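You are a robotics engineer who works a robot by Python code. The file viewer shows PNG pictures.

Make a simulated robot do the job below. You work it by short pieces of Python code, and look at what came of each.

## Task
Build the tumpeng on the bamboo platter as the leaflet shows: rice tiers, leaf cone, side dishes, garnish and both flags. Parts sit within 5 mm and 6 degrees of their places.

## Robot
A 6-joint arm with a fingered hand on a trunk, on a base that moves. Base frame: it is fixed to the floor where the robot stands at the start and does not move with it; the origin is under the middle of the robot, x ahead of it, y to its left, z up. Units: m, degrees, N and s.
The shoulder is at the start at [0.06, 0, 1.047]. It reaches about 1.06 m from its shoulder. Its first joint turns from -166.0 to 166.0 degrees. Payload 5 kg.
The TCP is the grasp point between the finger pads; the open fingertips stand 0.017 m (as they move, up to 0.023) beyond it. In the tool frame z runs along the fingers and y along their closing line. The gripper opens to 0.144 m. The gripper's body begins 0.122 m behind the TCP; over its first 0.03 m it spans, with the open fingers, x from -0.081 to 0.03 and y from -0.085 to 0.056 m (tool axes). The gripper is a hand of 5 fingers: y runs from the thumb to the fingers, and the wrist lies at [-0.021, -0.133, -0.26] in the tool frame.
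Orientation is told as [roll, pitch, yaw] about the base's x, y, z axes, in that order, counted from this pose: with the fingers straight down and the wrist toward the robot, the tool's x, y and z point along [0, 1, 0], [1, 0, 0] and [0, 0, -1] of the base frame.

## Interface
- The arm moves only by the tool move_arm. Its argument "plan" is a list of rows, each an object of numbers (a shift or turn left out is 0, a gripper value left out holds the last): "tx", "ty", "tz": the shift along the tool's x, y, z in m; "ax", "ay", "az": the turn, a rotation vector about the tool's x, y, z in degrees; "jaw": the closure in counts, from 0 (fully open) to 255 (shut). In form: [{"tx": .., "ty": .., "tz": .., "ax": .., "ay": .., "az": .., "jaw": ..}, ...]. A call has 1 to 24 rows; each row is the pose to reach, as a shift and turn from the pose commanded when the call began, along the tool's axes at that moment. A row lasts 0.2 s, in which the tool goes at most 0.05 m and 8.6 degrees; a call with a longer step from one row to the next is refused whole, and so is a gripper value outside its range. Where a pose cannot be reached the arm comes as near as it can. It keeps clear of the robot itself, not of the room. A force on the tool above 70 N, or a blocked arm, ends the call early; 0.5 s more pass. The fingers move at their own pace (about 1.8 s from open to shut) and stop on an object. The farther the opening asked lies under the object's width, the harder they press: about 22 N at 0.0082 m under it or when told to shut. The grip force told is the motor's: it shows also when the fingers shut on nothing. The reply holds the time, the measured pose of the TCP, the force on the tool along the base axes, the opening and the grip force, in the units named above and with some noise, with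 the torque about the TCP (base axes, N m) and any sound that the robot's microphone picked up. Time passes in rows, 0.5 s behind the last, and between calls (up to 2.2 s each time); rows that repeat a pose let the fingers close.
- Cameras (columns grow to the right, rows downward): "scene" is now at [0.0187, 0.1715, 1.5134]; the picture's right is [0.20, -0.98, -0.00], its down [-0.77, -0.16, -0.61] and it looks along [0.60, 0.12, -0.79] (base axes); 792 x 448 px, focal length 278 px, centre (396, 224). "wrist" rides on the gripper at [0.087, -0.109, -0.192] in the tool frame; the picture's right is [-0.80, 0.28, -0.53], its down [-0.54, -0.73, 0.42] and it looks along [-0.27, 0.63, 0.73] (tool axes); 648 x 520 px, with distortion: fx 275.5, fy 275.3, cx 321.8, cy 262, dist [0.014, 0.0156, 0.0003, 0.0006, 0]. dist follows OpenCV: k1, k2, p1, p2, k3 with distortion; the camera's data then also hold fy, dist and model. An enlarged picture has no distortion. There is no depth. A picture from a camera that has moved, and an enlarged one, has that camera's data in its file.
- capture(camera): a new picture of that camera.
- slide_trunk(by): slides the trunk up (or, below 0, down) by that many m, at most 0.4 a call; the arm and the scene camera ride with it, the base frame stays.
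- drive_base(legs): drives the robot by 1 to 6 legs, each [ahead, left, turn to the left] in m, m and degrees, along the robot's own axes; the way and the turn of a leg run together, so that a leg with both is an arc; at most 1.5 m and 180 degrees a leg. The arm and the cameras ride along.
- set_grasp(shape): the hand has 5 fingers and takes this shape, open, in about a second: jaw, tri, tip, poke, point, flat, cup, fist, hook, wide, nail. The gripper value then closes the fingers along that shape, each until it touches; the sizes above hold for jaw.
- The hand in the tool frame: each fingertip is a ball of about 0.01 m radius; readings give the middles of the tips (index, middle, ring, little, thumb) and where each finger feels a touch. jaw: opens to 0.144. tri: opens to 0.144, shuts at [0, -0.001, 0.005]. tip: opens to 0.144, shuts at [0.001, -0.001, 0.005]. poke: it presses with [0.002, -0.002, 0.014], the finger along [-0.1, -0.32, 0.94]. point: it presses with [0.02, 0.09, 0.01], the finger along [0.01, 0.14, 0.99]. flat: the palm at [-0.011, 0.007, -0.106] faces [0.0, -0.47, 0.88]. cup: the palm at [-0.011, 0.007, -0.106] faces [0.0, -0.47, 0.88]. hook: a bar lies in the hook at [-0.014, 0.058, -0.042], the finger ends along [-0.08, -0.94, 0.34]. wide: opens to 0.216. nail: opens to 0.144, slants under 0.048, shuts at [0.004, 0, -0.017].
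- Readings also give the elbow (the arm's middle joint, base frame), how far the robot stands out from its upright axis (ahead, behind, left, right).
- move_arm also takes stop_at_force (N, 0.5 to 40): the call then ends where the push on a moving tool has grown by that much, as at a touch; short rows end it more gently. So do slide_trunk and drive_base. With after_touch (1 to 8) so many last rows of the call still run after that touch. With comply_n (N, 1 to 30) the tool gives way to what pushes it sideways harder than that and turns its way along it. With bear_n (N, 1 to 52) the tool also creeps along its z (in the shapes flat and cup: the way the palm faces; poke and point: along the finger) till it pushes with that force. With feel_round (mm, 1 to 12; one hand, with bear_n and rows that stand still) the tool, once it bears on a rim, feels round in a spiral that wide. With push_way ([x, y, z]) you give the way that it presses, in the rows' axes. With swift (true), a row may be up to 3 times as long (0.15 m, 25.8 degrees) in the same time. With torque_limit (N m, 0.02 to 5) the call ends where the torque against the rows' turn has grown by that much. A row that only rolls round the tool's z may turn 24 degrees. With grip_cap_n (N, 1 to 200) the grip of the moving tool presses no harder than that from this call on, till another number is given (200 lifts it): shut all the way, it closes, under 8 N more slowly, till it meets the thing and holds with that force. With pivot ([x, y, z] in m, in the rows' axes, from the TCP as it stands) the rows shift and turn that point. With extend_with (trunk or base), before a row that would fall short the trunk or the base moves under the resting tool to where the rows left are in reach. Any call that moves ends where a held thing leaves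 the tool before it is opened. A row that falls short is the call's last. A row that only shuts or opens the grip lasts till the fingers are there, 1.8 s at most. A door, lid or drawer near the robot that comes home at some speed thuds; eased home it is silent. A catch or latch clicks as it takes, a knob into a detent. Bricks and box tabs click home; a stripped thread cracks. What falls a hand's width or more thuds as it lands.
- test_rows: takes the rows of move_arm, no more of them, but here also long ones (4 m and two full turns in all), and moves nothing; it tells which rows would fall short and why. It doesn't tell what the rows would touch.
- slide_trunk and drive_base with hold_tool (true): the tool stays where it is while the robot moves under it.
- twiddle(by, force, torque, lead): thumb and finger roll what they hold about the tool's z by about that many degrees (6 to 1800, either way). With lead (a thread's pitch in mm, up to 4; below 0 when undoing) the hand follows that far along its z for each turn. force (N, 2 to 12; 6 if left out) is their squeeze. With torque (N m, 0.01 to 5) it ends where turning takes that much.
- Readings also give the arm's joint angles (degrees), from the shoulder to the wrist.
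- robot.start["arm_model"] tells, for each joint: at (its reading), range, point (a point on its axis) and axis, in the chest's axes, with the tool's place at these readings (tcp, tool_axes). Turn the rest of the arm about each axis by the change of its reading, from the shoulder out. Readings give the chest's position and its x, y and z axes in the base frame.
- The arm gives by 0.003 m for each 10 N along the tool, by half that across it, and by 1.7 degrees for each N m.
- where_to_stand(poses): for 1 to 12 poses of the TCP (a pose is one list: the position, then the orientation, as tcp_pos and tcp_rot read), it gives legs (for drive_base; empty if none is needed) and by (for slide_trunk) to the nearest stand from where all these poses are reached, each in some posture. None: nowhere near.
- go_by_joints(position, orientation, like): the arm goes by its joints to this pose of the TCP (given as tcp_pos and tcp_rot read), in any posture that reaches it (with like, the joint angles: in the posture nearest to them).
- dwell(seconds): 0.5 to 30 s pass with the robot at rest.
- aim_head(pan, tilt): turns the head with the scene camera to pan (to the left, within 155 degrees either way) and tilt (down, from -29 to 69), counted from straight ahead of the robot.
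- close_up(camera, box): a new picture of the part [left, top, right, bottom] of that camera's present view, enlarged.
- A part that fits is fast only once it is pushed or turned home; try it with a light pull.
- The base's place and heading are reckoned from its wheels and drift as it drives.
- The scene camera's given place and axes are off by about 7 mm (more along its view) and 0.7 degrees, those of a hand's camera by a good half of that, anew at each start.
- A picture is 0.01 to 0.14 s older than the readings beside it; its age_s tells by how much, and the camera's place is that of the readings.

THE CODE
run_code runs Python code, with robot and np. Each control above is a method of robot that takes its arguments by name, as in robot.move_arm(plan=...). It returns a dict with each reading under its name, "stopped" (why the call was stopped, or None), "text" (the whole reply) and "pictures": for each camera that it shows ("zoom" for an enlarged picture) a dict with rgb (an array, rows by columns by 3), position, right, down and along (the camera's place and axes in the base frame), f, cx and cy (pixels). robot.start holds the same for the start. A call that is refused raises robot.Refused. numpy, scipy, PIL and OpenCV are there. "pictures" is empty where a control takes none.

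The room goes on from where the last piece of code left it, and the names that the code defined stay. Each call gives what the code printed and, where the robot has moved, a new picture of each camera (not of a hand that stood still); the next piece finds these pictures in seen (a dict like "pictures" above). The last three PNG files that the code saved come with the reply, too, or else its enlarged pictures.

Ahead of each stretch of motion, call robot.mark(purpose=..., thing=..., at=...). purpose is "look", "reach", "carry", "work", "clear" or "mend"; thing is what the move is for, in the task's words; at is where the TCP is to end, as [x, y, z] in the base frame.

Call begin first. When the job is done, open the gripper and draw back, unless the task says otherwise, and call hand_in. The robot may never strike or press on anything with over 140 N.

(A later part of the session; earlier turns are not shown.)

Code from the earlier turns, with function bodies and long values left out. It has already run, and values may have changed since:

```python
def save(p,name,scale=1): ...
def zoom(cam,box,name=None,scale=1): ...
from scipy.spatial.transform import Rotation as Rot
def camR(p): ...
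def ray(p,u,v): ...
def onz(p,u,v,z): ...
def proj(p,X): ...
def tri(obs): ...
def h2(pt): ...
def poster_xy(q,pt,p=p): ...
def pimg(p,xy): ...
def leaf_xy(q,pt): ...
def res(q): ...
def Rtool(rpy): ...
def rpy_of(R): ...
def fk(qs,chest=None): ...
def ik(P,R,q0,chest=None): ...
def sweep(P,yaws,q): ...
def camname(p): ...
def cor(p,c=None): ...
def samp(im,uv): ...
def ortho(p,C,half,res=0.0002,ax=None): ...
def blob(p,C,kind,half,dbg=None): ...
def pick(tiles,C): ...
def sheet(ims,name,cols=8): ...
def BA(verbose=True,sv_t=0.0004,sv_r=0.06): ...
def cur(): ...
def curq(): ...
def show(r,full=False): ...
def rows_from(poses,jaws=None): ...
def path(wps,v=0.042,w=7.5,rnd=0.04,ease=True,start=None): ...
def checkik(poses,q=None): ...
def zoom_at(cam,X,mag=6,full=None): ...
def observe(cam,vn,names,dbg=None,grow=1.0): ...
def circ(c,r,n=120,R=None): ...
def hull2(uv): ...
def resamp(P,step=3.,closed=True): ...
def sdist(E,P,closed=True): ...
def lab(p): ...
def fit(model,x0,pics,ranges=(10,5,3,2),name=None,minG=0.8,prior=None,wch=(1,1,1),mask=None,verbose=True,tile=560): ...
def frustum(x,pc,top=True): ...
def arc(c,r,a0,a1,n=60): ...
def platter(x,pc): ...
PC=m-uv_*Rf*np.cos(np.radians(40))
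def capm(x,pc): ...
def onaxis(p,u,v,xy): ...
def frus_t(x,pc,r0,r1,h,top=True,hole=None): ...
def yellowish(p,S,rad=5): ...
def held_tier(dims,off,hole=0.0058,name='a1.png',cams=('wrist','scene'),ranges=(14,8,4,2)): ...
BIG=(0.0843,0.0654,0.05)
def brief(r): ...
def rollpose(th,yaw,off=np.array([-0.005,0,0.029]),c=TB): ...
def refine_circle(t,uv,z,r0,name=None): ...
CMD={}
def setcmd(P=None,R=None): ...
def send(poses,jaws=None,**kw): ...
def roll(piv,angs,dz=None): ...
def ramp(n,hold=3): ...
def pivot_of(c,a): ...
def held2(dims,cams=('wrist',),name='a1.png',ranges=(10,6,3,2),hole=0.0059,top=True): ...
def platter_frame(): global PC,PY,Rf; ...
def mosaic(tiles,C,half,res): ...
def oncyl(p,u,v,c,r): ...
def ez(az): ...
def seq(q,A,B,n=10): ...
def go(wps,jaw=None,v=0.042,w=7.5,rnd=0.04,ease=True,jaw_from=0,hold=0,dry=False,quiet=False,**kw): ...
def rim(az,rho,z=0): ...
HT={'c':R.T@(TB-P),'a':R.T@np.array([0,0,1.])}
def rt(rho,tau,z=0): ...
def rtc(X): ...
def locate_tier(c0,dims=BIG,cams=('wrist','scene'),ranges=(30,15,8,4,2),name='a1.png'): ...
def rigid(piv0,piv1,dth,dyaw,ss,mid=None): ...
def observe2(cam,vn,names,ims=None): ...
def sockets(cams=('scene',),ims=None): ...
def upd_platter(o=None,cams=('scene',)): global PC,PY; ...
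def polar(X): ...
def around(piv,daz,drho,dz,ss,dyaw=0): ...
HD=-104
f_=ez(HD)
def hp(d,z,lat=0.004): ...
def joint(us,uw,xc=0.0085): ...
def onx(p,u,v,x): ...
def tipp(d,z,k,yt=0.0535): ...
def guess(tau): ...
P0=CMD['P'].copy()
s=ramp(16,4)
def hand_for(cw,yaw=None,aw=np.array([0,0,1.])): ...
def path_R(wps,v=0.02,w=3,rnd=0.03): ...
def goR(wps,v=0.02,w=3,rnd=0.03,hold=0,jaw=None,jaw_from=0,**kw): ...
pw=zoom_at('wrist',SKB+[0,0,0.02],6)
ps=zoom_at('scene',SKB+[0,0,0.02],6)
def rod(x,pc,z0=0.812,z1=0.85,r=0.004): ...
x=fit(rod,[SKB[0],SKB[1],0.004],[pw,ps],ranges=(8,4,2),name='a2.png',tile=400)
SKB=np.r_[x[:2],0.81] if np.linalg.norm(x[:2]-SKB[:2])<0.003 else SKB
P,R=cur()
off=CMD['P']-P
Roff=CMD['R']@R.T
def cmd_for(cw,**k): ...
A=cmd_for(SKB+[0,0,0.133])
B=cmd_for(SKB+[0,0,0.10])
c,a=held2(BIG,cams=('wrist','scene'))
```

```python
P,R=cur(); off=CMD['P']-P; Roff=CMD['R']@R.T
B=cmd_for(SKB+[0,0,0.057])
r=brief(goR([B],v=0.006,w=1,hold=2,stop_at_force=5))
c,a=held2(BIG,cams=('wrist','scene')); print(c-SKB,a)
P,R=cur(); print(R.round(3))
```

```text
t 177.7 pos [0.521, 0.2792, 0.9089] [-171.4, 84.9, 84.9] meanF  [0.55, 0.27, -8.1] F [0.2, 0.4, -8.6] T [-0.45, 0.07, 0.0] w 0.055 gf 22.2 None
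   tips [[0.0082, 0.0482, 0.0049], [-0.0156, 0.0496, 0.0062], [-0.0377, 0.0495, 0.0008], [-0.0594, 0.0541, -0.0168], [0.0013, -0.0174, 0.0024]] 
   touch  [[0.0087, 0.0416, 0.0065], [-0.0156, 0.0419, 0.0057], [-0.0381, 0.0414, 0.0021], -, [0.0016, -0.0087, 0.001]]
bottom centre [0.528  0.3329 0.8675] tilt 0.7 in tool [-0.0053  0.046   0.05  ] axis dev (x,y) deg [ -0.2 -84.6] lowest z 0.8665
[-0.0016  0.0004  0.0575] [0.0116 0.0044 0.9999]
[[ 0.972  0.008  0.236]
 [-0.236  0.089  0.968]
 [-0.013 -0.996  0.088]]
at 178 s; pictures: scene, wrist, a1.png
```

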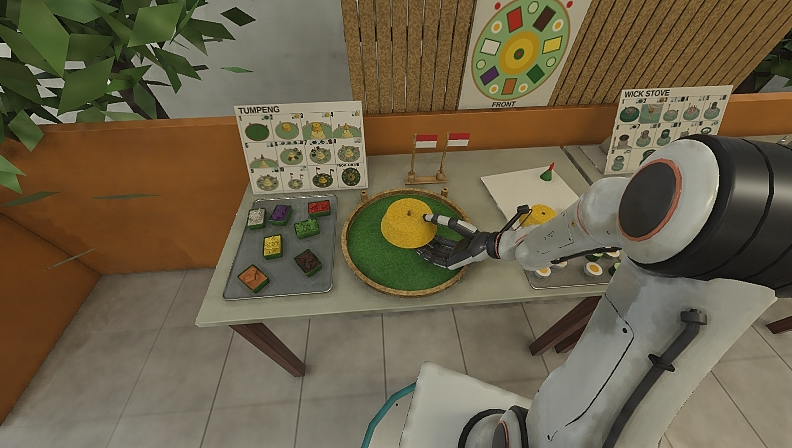

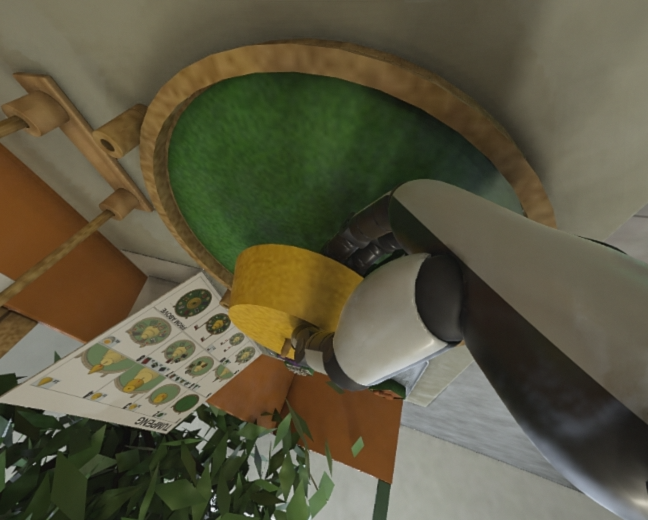

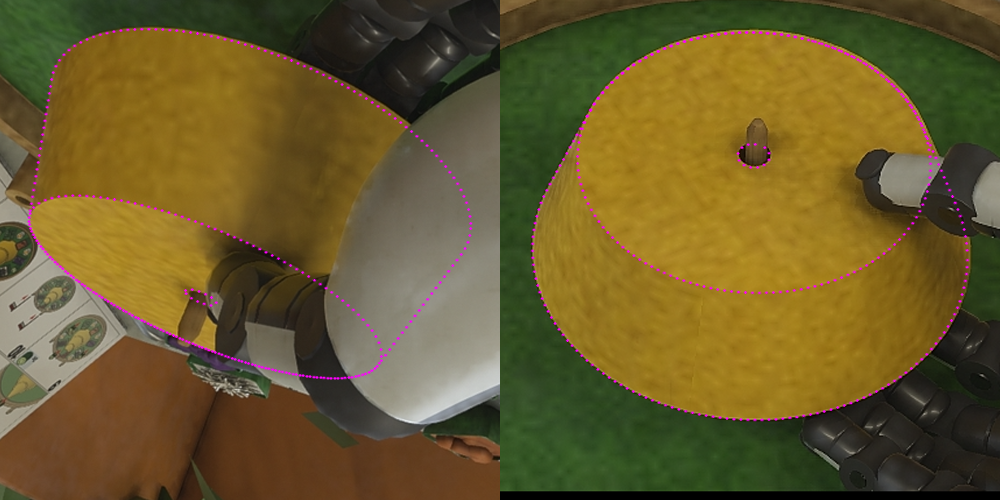

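```python
TB=SKB.copy()
def tippR(d,z,k,lat,yt=0.0535):
    s_,c_=np.sin(np.radians(k)),np.cos(np.radians(k))
    return (hp(d-(yt*s_-0.006*c_),z+yt*c_+0.006*s_,lat),Rtool([0,90-k,HD]))
robot.mark(purpose='clear',thing='big rice tier',at=tippR(0.11,0.831,38,0.018)[0].round(3).tolist())
r=brief(send([(CMD['P'],CMD['R'])],[152]))
r=brief(goR([tippR(0.052,0.848,10,0.008)],v=0.003,w=2,hold=1,stop_at_force=8))
P,R=cur(); HT['c']=R.T@(SKB+[0,0,0.047]-P); HT['a']=R.T@np.array([0,0,1.]); c,a=held2(BIG,cams=('wrist','scene'),ranges=(20,10,5,2),hole=None); print(c-SKB,a)
```

```text
t 183.2 pos [0.5219, 0.2827, 0.9094] [-173.3, 86.5, 83.2] meanF  [-0.42, 2.27, 0.67] F [-0.2, 5.5, 2.3] T [-1.02, 0.27, -0.11] w 0.1004 gf 0.0 None
   tips [[0.0095, 0.0656, 0.0062], [-0.015, 0.064, 0.0061], [-0.0392, 0.0617, 0.0001], [-0.0604, 0.06, -0.0177], [-0.0003, -0.0541, 0.0051]] 
   touch  [[0.0089, 0.0571, 0.0075], [-0.0154, 0.0975, -0.0565], [-0.0383, 0.0568, 0.0008], [-0.0589, 0.0532, -0.0169], -]
t 186.2 pos [0.5263, 0.2837, 0.9013] [0.9, 80.3, -103.2] meanF None F [0.0, -0.8, -4.8] T [0.0, -0.11, 0.0] w 0.0972 gf 0.0 None
   tips [[0.0084, 0.063, 0.0053], [-0.0144, 0.0619, 0.0055], [-0.0386, 0.0612, -0.0003], [-0.0616, 0.0601, -0.0163], [0.0001, -0.0538, 0.0059]] 
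   touch  [[0.0099, 0.0544, 0.0057], [-0.0152, 0.053, 0.0045], [-0.0392, 0.0525, -0.0009], [-0.059, 0.0539, -0.0142], -]
bottom centre [0.5294 0.3295 0.8439] tilt 4.4 in tool [-0.0083  0.0489  0.0542] axis dev (x,y) deg [  1.6 -84.3] lowest z 0.8374
[-0.0002 -0.003   0.0339] [0.0419 0.0652 0.997 ]
at 188 s; pictures: scene, wrist, a1.png
```

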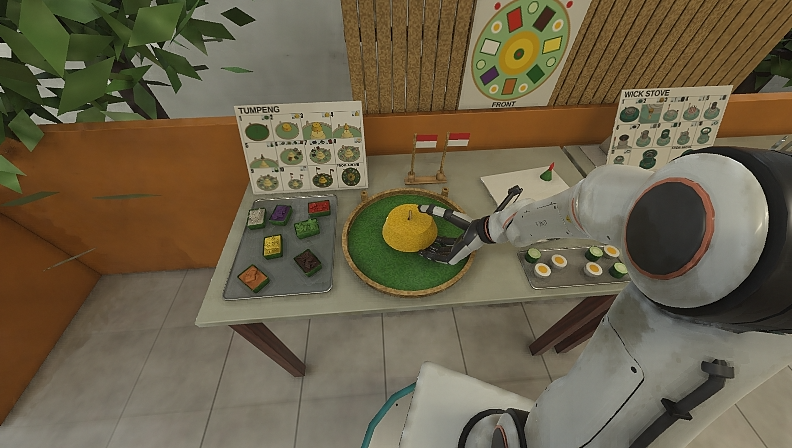

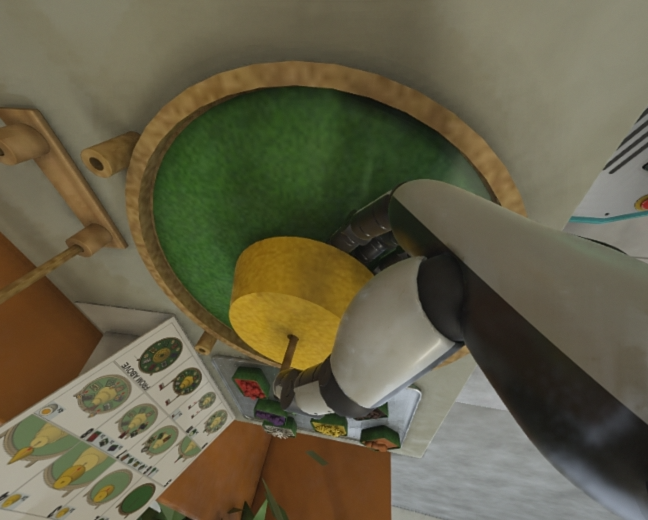

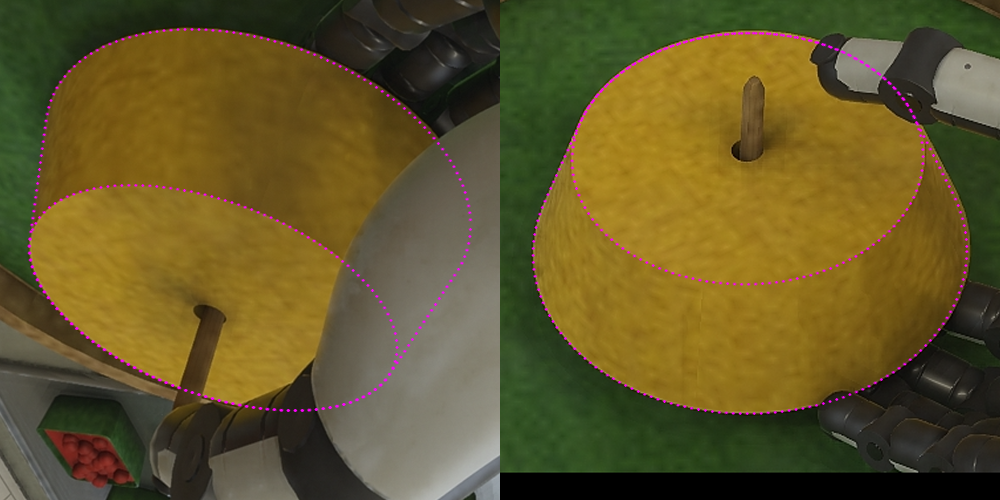

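```python
r=brief(goR([tippR(0.066,0.8325,22,0.016,0.062),tippR(0.078,0.8275,33,0.021,0.062),tippR(0.115,0.8285,36,0.021,0.062)],v=0.004,w=2.5,rnd=0.005,hold=1,stop_at_force=10))
print(r['text'][-300:])
P,R=cur(); HT['c']=R.T@(SKB-P); HT['a']=R.T@np.array([0,0,1.]); c,a=held2(BIG,cams=('wrist','scene'),ranges=(20,10,5,2),hole=None); print(c-SKB,a)
upd_platter()
```

```text
t 194.5 pos [0.5299, 0.2485, 0.8829] [0.3, 54.4, -104.0] meanF None F [0.1, -0.1, 0.1] T [0.01, 0.03, 0.01] w 0.0876 gf 0.0 None
   tips [[0.0097, 0.0526, 0.0059], [-0.015, 0.0532, 0.0059], [-0.039, 0.0547, 0.0], [-0.0608, 0.0568, -0.0178], [0.0001, -0.0538, 0.0059]] 
   touch None
 z of: [190.0, -40.0]
trunk travel left (down, up): [-0.456, 0.134]
robot x, y, heading: [0.0004, 0.0048, -0.1]
stands out: [0.609, 0.319, 0.319, 0.319]
chest position: [0.0002, 0.0008, 1.0466]
chest axes: [[1.0, 0.0, -0.0008], [0.0, 1.0, -0.0008], [0.0008, 0.0008, 1.0]]
head pan, tilt: [20.0, 50.1]
bottom centre [0.5321 0.3302 0.8118] tilt 0.4 in tool [-0.0182  0.0113  0.1062] axis dev (x,y) deg [  0.2 -54. ] lowest z 0.8112
[ 0.0025 -0.0023  0.0018] [-0.0012 -0.0065  1.    ]
platter [0.5331 0.3305 0.8501] 23.85 Rf now 0.2208 [('sL', 'scene'), ('sR', 'scene')]
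at 195 s; pictures: scene, wrist, a1.png
```

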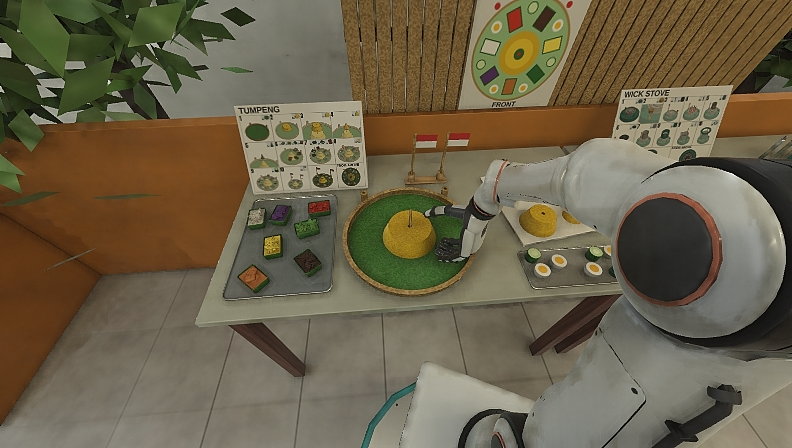

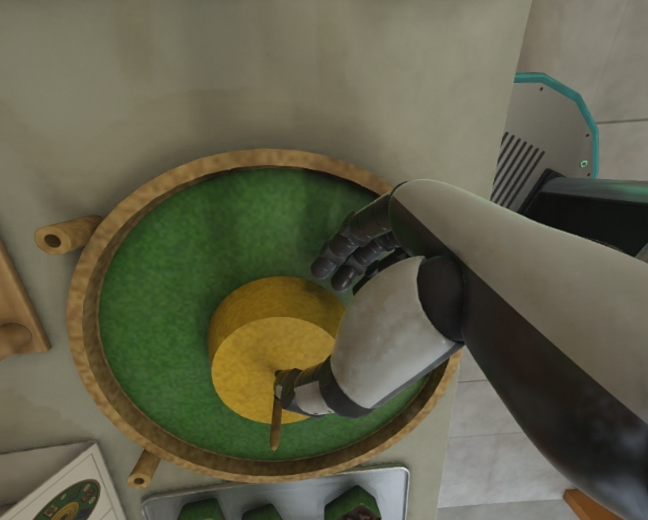

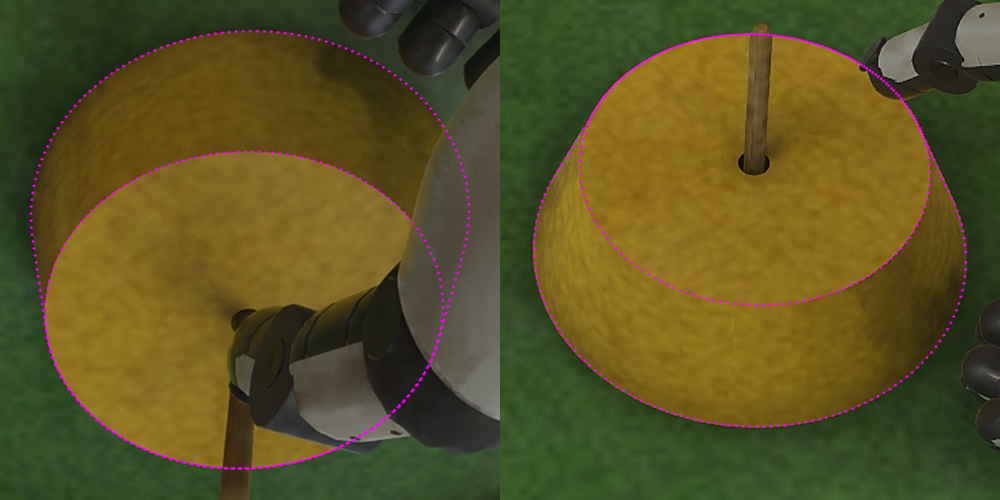

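```python
MID=(0.0577,0.0398,0.05)
ps=zoom_at('scene',[0.72,-0.05,0.84],6)
mid2=fit(frustum,[0.722,-0.049,0.812,0.862,0.0577,0.0398],[ps],ranges=(15,8,4,2),mask=yellowish,prior=lambda x:(x[2:]-[0.8123,0.8623,0.0577,0.0398])/0.00002,name='a2.png',tile=400)
TM=np.r_[mid2[:2],0.8123]; YAW=-92; f_=ez(YAW); l_=ez(YAW+90)
G=TM+[0,0,0.030]+l_*0.003
robot.mark(purpose='reach',thing='middle rice tier',at=G.round(4).tolist())
P,R=cur()
r=go([(P+ez(-95)*0.055+[0,0,0.06],[0,45,-102]),(G+[-0.02,0.03,0.10],[0,8,YAW-2]),(G+[0,0,0.055],[0,0,YAW])],jaw=104,jaw_from=3,v=0.04,w=7,rnd=0.04)
P,R=cur(); HT['c']=R.T@(TM-P); HT['a']=R.T@np.array([0,0,1.]); c,a=held2(MID,cams=('wrist','scene'),ranges=(12,6,3,2))
```

```text
[ 0.7238 -0.0514  0.8123  0.8623  0.0578  0.0399] n 358 inl 0.99
t 197.3 pos [0.7255, -0.0521, 0.8959] rot [-0.2, 0.6, -92.0] F [-0.6, 0.4, -0.6] T [0.05, 0.0, -0.02] w 0.1294 gf 0.0 q [-6.9, 40.9, 0.0, 72.9, -63.9, 90.8, 84.5] stop None
   > joints allow a turn about the tool's z of: [40.0, -70.0]
bottom centre [ 0.7244 -0.0527  0.8128] tilt 0.2 in tool [-0.0008  0.0015  0.083 ] axis dev (x,y) deg [-0.3 -0.7] lowest z 0.8127
at 197 s; pictures: scene, wrist, a2.png, a1.png
```

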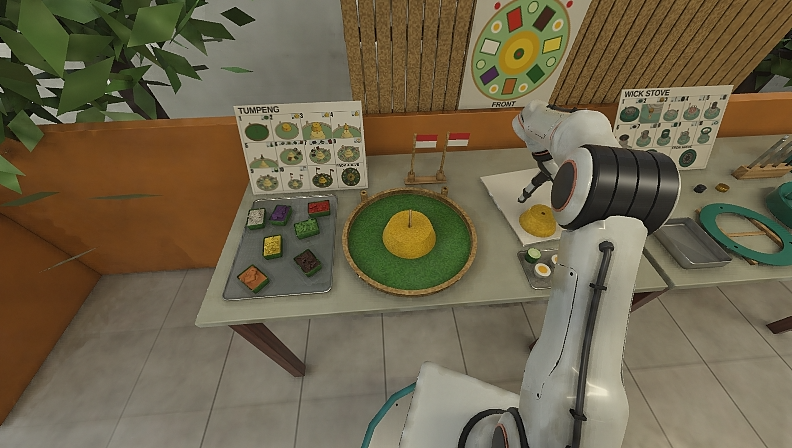

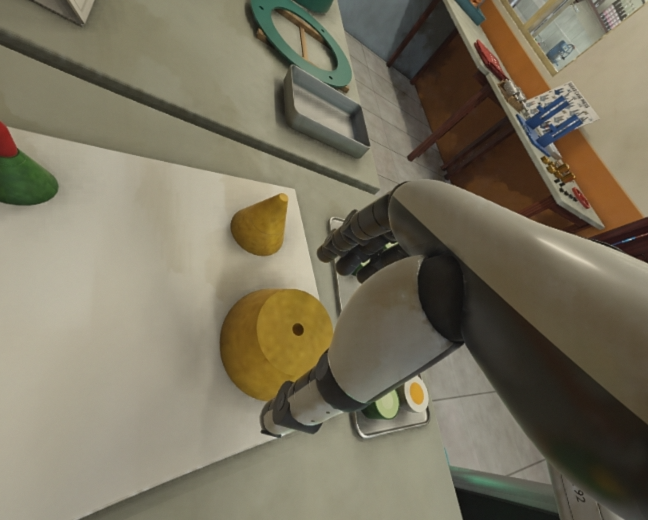

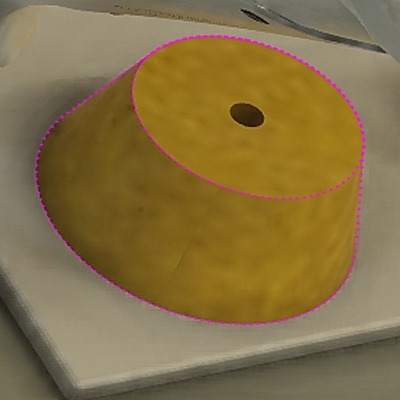

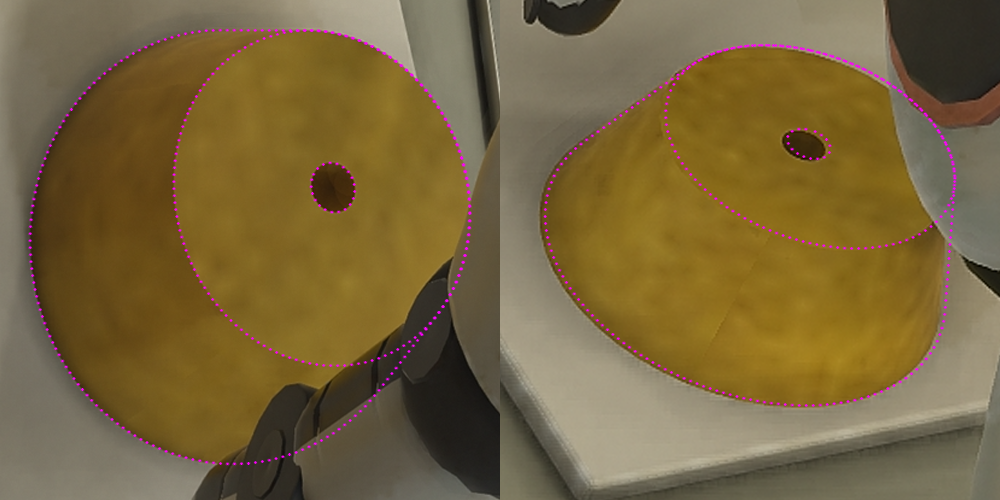

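```python
TM=np.array([0.7240,-0.0519,0.8123]); G=TM+[0,0,0.029]+l_*0.003
r=go([(G,[0,0,YAW])],v=0.02,quiet=True)
r=brief(send([(CMD['P'],CMD['R'])]*7,[255]*7))
robot.mark(purpose='carry',thing='middle rice tier',at=np.r_[PC[:2],0.89].round(3).tolist())
if r['grasp_force']<20: r=brief(robot.dwell(seconds=0.8))
P0=CMD['P'].copy()
r=brief(send([(P0+[0,0,z],CMD['R']) for z in (0.001,0.0025,0.004,0.006,0.008,0.011,0.014,0.018,0.022,0.025,0.026,0.026,0.026)]))
P,R=cur(); HT['c']=np.array([-0.003,0,0.031]); HT['a']=np.array([0,0,-1.]); c,a=held2(MID,cams=('wrist',),ranges=(20,10,5,2))
```

```text
t 201.6 pos [0.7267, -0.0499, 0.8404] [0.1, 0.7, -92.1] meanF  [0.03, 0.42, 0.32] F [0.2, 2.2, 0.4] T [-0.01, 0.05, 0.0] w 0.0904 gf 21.8 None
   tips [[0.0091, 0.0555, 0.0062], [-0.0163, 0.0573, 0.0056], [-0.0389, 0.0507, -0.0004], [-0.0607, 0.0542, -0.0169], [-0.0002, -0.0554, 0.0044]] 
   touch  [[0.0079, 0.049, 0.0079], [-0.0136, 0.0517, 0.0085], -, -, [0.0008, -0.0476, 0.0069]]
t 204.3 pos [0.728, -0.0514, 0.8654] [0.1, 0.7, -92.0] meanF  [-0.12, -0.15, -3.51] F [0.1, 0.1, -3.6] T [-0.01, -0.01, 0.01] w 0.0899 gf 21.9 None
   tips [[0.0091, 0.0555, 0.0062], [-0.0163, 0.0573, 0.0056], [-0.0389, 0.0507, -0.0004], [-0.0607, 0.0542, -0.0169], [-0.0002, -0.0554, 0.0044]] 
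   touch  [[0.0092, 0.0486, 0.0079], [-0.0132, 0.0513, 0.0083], -, -, [0.0008, -0.0475, 0.0077]]
bottom centre [ 0.7249 -0.0523  0.8381] tilt 1.7 in tool [-0.0031  0.0013  0.0273] axis dev (x,y) deg [-1.6 -0.6] lowest z 0.8363
at 204 s; pictures: scene, wrist, a1.png
```

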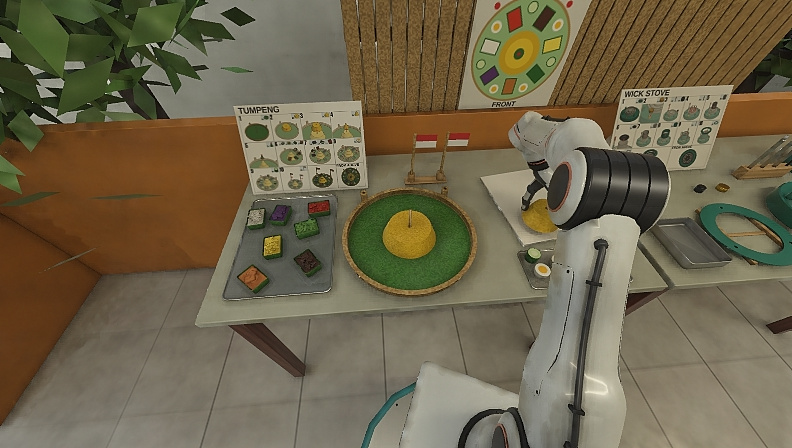

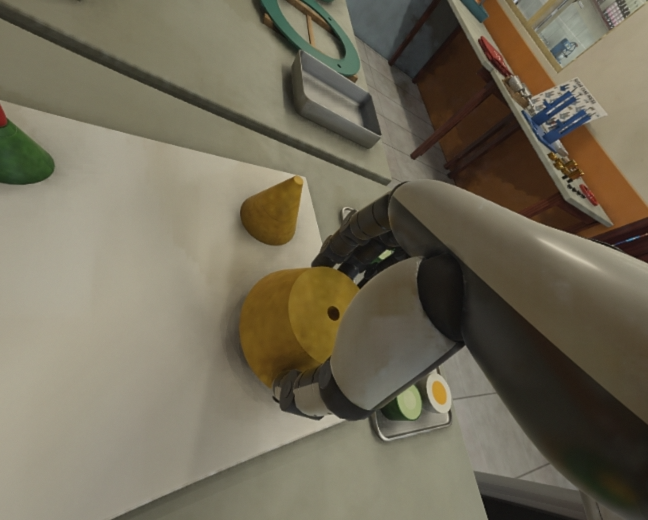

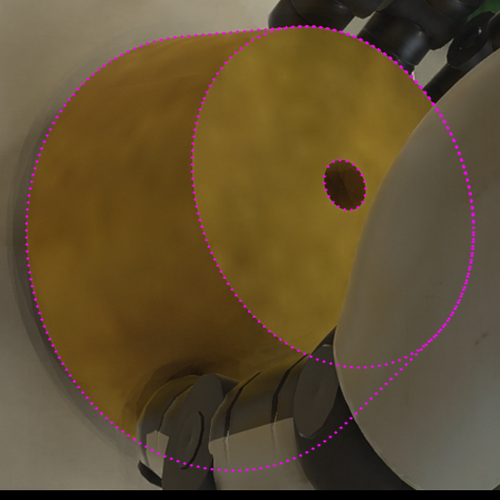

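```python
def resync(): setcmd()
def offs():
    global off,Roff
    P,R=cur(); off=CMD['P']-P; Roff=CMD['R']@R.T
resync(); offs()
SKB=np.r_[PC[:2],0.81]
r=brief(goR([hand_for([0.70,0.0,0.93]),hand_for(SKB+[0.03,-0.07,0.148]),hand_for(SKB+[0,0,0.142])],v=0.024,w=3,rnd=0.05,hold=2))
c,a=held2(MID,cams=('wrist','scene')); 
pw=zoom_at('wrist',SKB+[0,0,0.07],5); ps=zoom_at('scene',SKB+[0,0,0.07],6)
x=fit(lambda x,pc:rod(x,pc,0.862,0.89),[SKB[0],SKB[1],0.004],[pw,ps],ranges=(8,4,2),name='a2.png',tile=400,prior=lambda x:np.r_[(x[:2]-SKB[:2])/0.002,(x[2]-0.004)/0.0002])
print(c-SKB,a,x[:2]-SKB[:2]); upd_platter()
```

```text
t 209.2 pos [0.537, 0.3336, 0.9778] [-1.7, 0.3, -92.3] meanF  [-0.32, 0.2, -3.2] F [-0.2, 0.2, -3.6] T [-0.02, 0.02, 0.01] w 0.0897 gf 22.2 None
   tips [[0.0091, 0.0555, 0.0062], [-0.0146, 0.0581, 0.0064], [-0.0389, 0.0507, -0.0004], [-0.0607, 0.0542, -0.0169], [-0.0006, -0.0549, 0.0038]] 
   touch  [[0.0078, 0.0492, 0.0077], [-0.012, 0.0507, 0.0079], -, -, [0.0013, -0.0477, 0.0073]]
bottom centre [0.5343 0.3312 0.9496] tilt 0.3 in tool [-0.0018  0.0027  0.0282] axis dev (x,y) deg [-1.8 -0.5] lowest z 0.9493
[0.5341 0.3308 0.004 ] n 24 inl 0.96
[0.0011 0.0007 0.1396] [-0.0024  0.0042  1.    ] [0.001  0.0003]
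platter [0.5331 0.3304 0.8501] 23.86 Rf now 0.2208 [('sL', 'scene')]
at 209 s; pictures: scene, wrist, a1.png, a2.png
```

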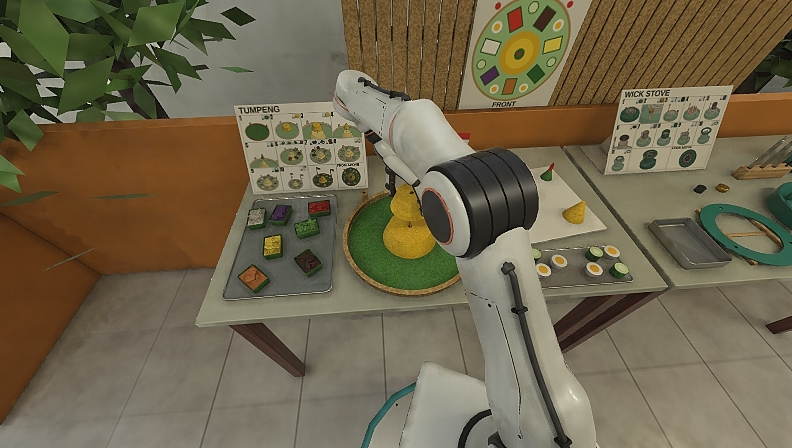

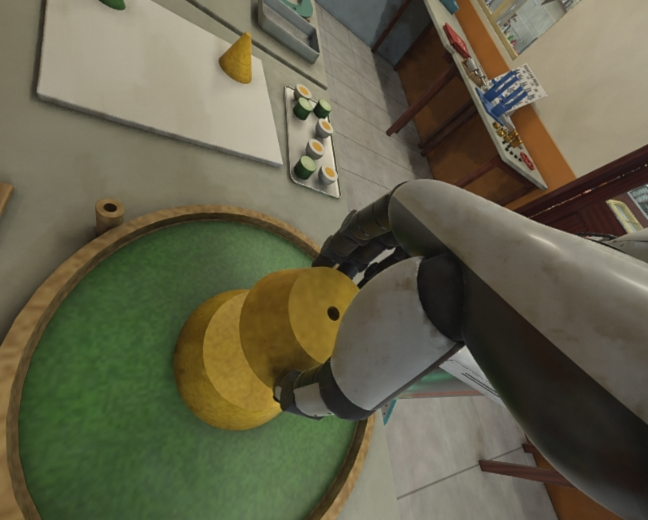

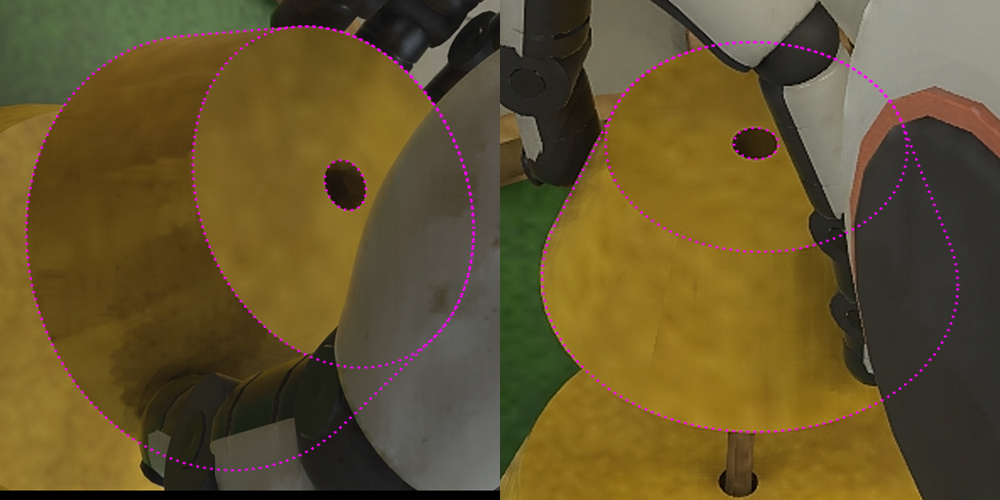

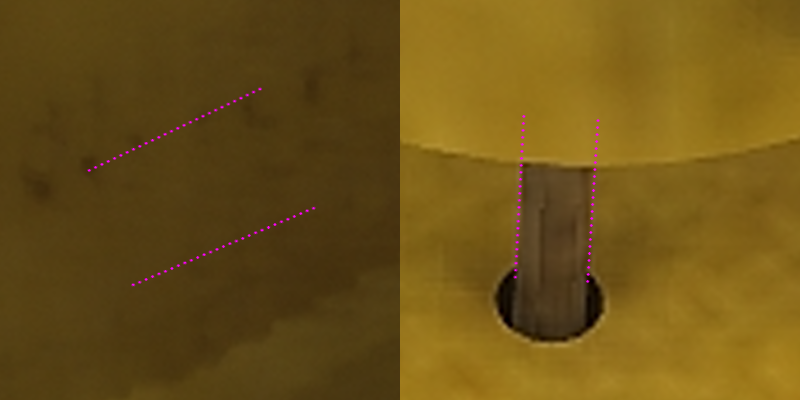

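```python
offs()
r=brief(goR([cmd_for(SKB+[0.0003,0.0002,0.130]),cmd_for(SKB+[0.0003,0.0002,0.0495])],v=0.005,w=1,rnd=0.003,hold=2,stop_at_force=4))
c,a=held2(MID,cams=('wrist','scene'),hole=None); print(c-SKB)
```

```text
t 213.8 pos [0.536, 0.3311, 0.8887] [-1.7, 0.6, -92.1] meanF  [0.13, 0.55, -1.04] F [0.5, 0.5, -0.4] T [0.08, 0.0, -0.07] w 0.0897 gf 22.1 None
   tips [[0.0091, 0.0555, 0.0062], [-0.0146, 0.0581, 0.0064], [-0.0389, 0.0507, -0.0004], [-0.0607, 0.0542, -0.0169], [-0.0006, -0.0549, 0.0038]] 
   touch  [[0.0077, 0.0489, 0.008], [-0.0118, 0.0507, 0.0084], -, -, [0.0009, -0.0489, 0.0075]]
bottom centre [0.5338 0.3305 0.8594] tilt 0.0 in tool [-0.0013  0.001   0.0293] axis dev (x,y) deg [-1.7 -0.6] lowest z 0.8594
[ 0.0007 -0.      0.0494]
at 214 s; pictures: scene, wrist, a1.png
```

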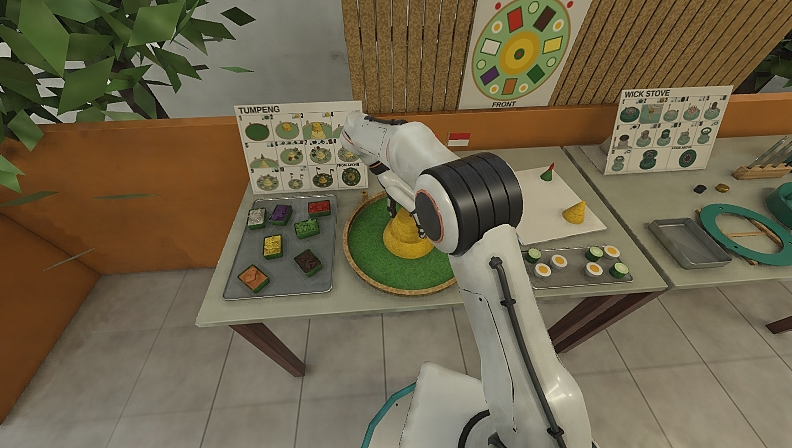

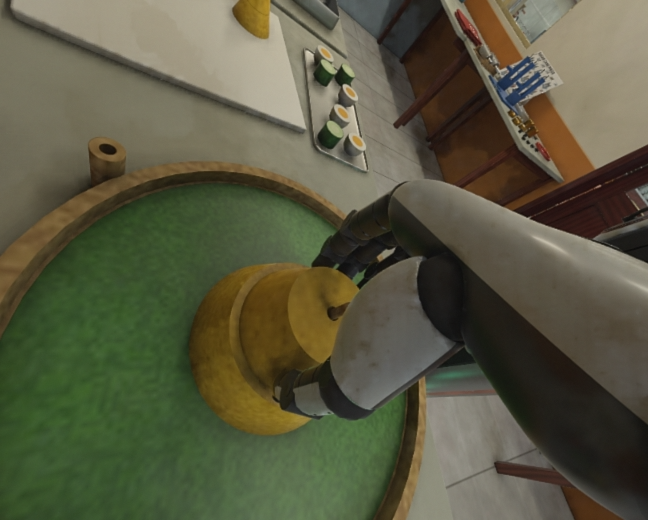

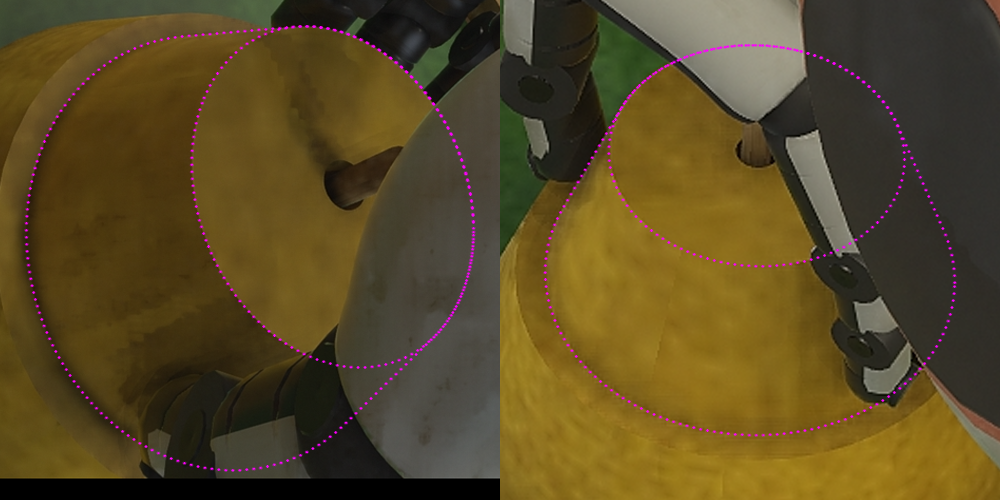

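```python
TOP=(0.0337,0.0051,0.0716)
ps=zoom_at('scene',[0.79,-0.16,0.84],6); pw=zoom_at('wrist',[0.79,-0.16,0.83],5)
tp=fit(lambda x,pc:frustum(x,pc,False),[0.792,-0.162,0.8123,0.8839,0.0337,0.0051],[ps],ranges=(15,8,4,2),mask=yellowish,prior=lambda x:(x[2:]-[0.8123,0.8839,0.0337,0.0051])/0.00005,name='a2.png',tile=400)
TT=np.r_[tp[:2],0.8123]
robot.mark(purpose='clear',thing='middle rice tier',at=(cur()[0]+[0,0,0.09]).round(3).tolist())
send([(CMD['P'],CMD['R'])],[112])
P,R=cur()
r=go([(P+[0,0,0.085],[0,0,-90]),(P+[0.07,-0.13,0.10],[0,0,-72])],v=0.04,w=7,rnd=0.04)
robot.mark(purpose='reach',thing='rice top',at=(TT+[0,0,0.028]).round(3).tolist())
r=show(robot.set_grasp(shape='tip'),True)
```

```text
[ 0.7962 -0.1627  0.8123  0.8839  0.0338  0.0052] n 155 inl 0.99
t 217.2 pos [0.6058, 0.2034, 0.9861] rot [-0.5, -0.4, -71.9] F [-0.6, 0.4, -0.1] T [0.04, 0.01, 0.03] w 0.123 gf 0.0 q [-33.6, 24.7, 0.0, 85.3, -66.8, 100.4, 83.0] stop None
   > joints allow a turn about the tool's z of: [60.0, -80.0]
t: 218.1
tcp_pos: [0.6054, 0.2037, 0.9864]
tcp_rot: [-0.6, -0.5, -72.1]
force: [0.3, -0.3, 0.5]
wrist_torque: [-0.01, 0.03, -0.01]
width: 0.1302
grasp_force: 0.1
shape: tip
fingertips: [[0.0, 0.0801, 0.0041], [-0.0128, -0.005, -0.0611], [-0.0364, -0.01, -0.0759], [-0.0531, -0.0124, -0.0803], [-0.0005, -0.0833, 0.0032]]
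joint angles: [-33.8, 24.8, 0.0, 85.3, -67.0, 100.6, 83.2]
elbow: [0.2124, 0.102, 1.3498]
trunk travel left (down, up): [-0.456, 0.134]
robot x, y, heading: [0.0004, 0.0048, -0.1]
stands out: [0.669, 0.319, 0.386, 0.319]
chest position: [0.0008, 0.0012, 1.0457]
chest axes: [[1.0, 0.0, -0.001], [0.0, 1.0, -0.0012], [0.001, 0.0012, 1.0]]
head pan, tilt: [20.0, 50.1]
at 218 s; pictures: scene, wrist, a2.png
```

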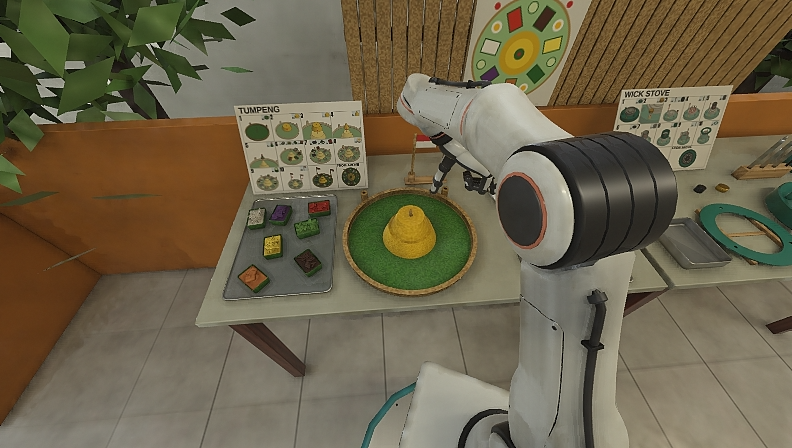

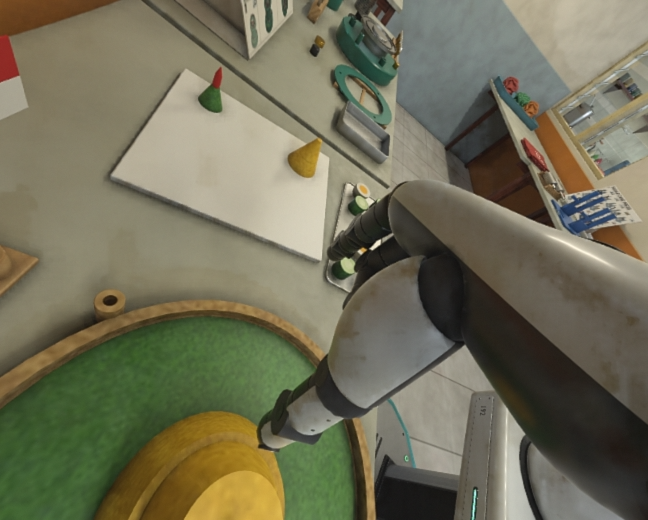

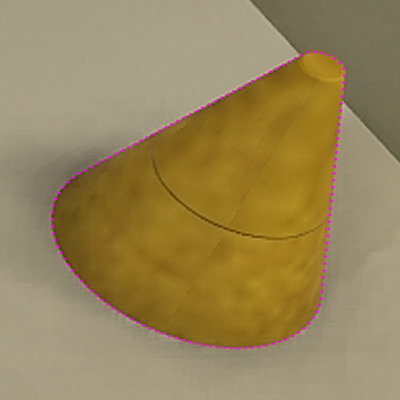

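```python
P,R=cur()
ps=zoom_at('scene',P+R@[0,0.0,-0.04],6); save(ps,'a1.png',2)
pz=zoom('wrist',[290,170,450,298.4]); save(np.clip((pz['rgb']/255.)**0.6*300,0,255).astype('u1'),'a2.png',1.5)
for pt in ([-0.013,0,-0.024],[-0.013,0.02,-0.024],[-0.013,0.04,-0.024],[-0.013,0.02,-0.044],[-0.013,-0.005,-0.061]):
    print(pt,proj(cor(ps),P+R@pt)[0]*2,proj(cor(pz),P+R@pt)[0]*1.5)
```

```text
[-0.013, 0, -0.024] [786.7388 541.5927] [316.4944 931.9385]
[-0.013, 0.02, -0.024] [877.2558 542.9356] [351.1357 805.0087]
[-0.013, 0.04, -0.024] [967.9212 544.2807] [382.1802 691.2583]
[-0.013, 0.02, -0.044] [895.5922 474.0405] [445.3196 755.7577]
[-0.013, -0.005, -0.061] [794.1793 411.5654] [501.3734 884.5863]
at 222 s; pictures: a1.png, a2.png
```

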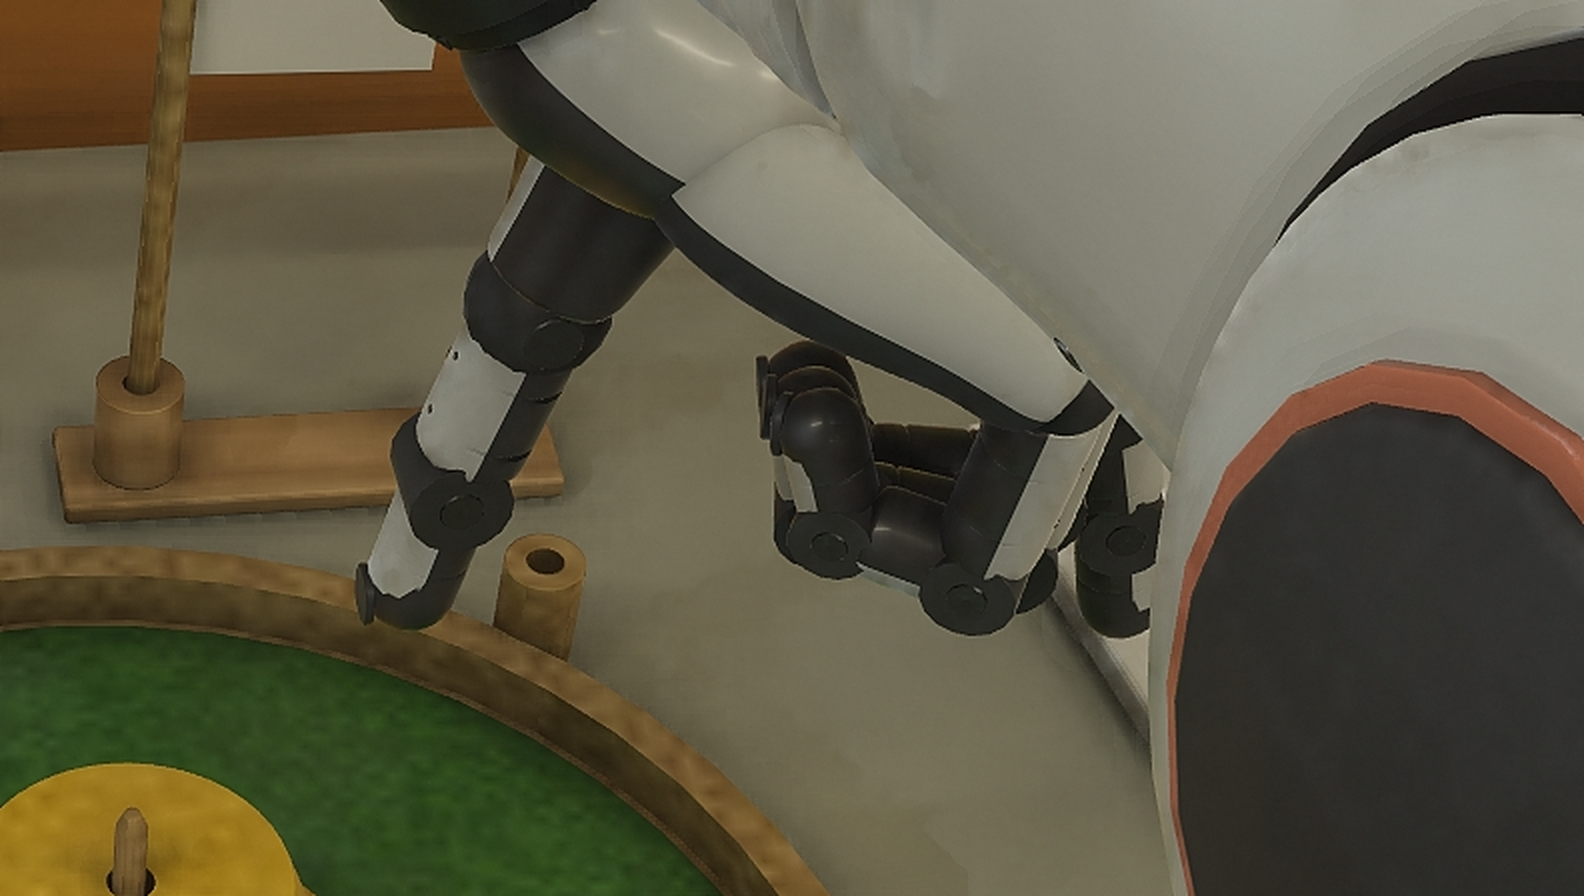

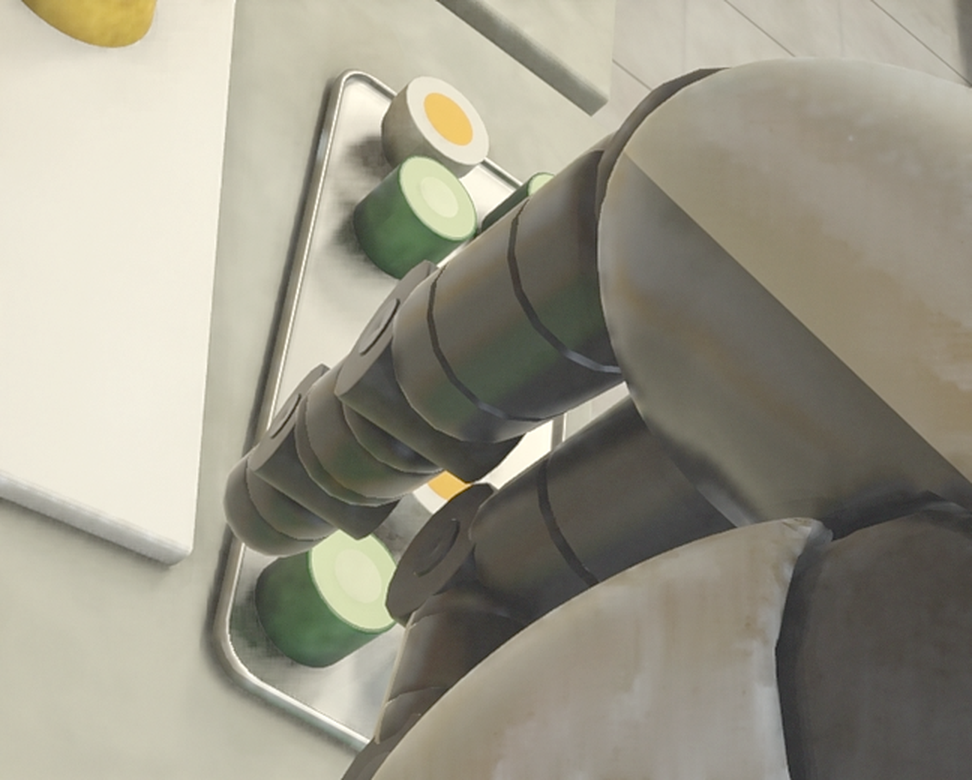

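```python
import inspect
s=robot.capture(camera='scene'); w=robot.capture(camera='wrist')
from PIL import Image
Image.fromarray(s['pictures']['scene']['rgb']).resize((1584,896),Image.LANCZOS).save('s.png')
Image.fromarray(w['pictures']['wrist']['rgb']).save('w.png')
print(s['text'])
```

```text
taken
at 224 s; pictures: s.png, w.png
```

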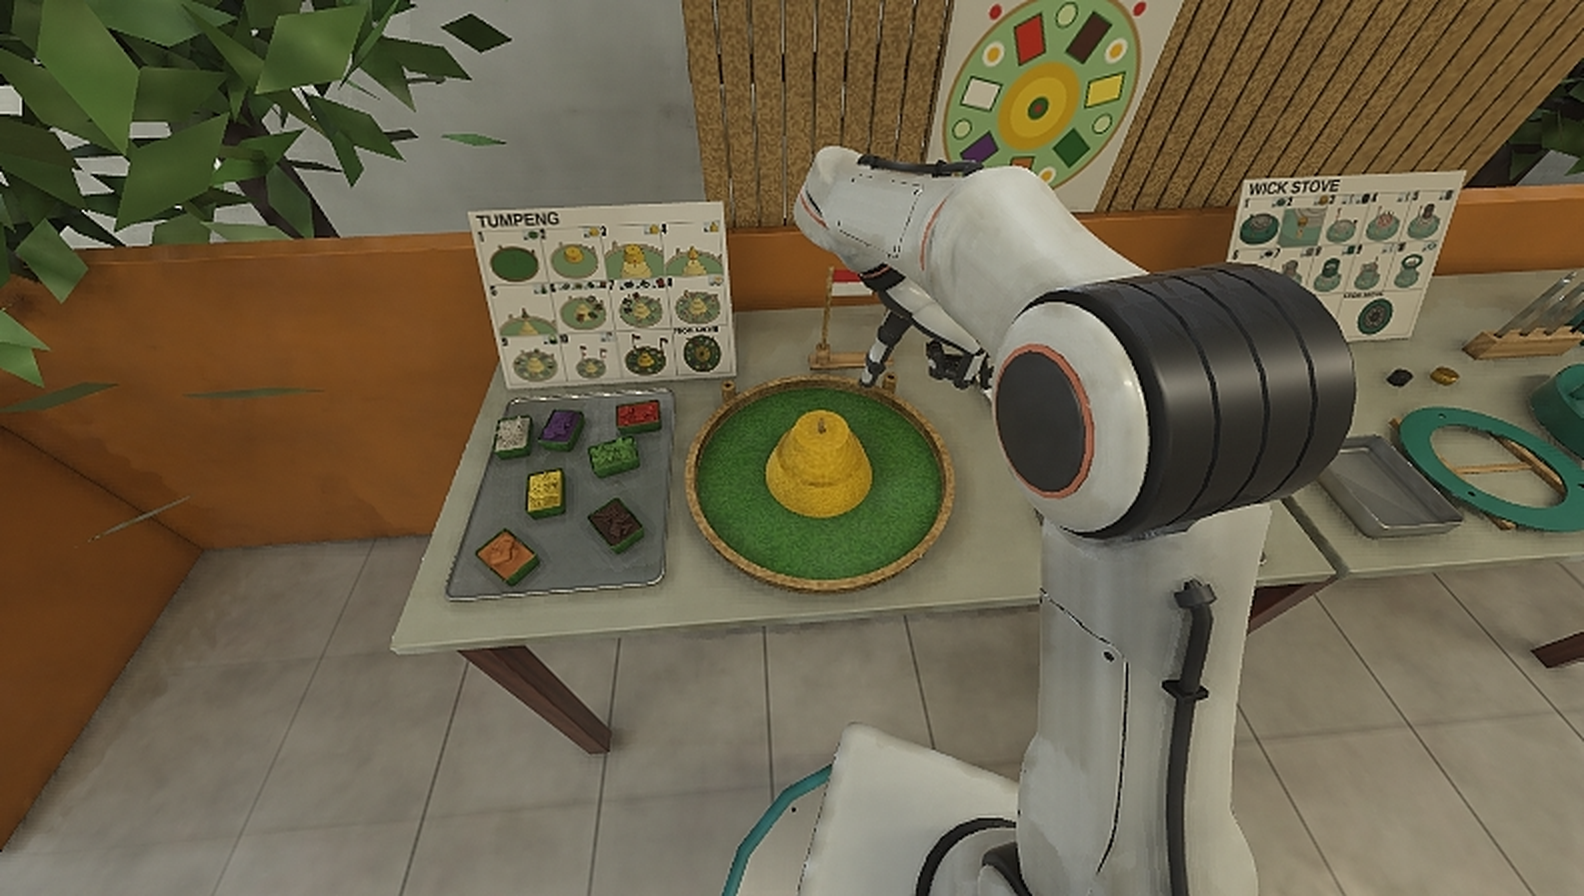

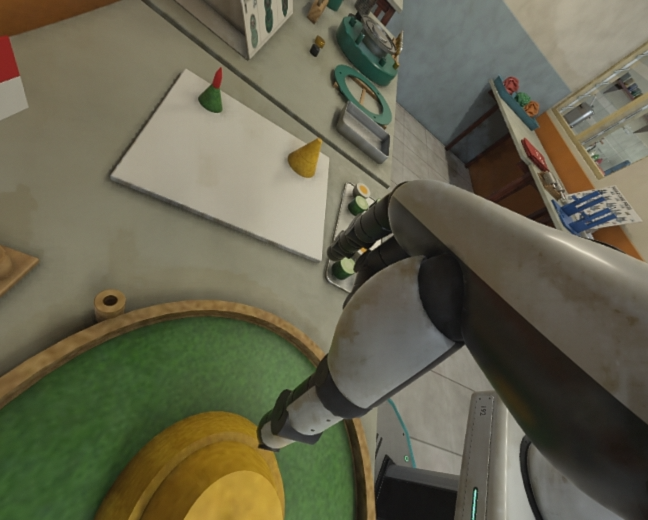

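```python
print(TT,TOP,HT,SKB,PC,PY)
pw=zoom_at('wrist',np.array(TT)+[0,0,0.03],6); save(pw,'a1.png',1)
LC=np.array([0.973,-0.075,0.8123])
pl=zoom_at('wrist',LC+[0,0,0.035],6); save(pl,'a2.png',1)
WTOP0=pw; WLEAF0=pl
zoom('scene',[232,95,372,200],'a3.png',2)
```

```text
[ 0.7962 -0.1627  0.8123] (0.0337, 0.0051, 0.0716) {'c': array([-0.0013,  0.001 ,  0.0293]), 'a': array([-0.0297, -0.0106, -0.9995])} [0.5331 0.3305 0.81  ] [0.5331 0.3304 0.8501] 23.86198313314134
at 228 s; pictures: a1.png, a2.png, a3.png
```

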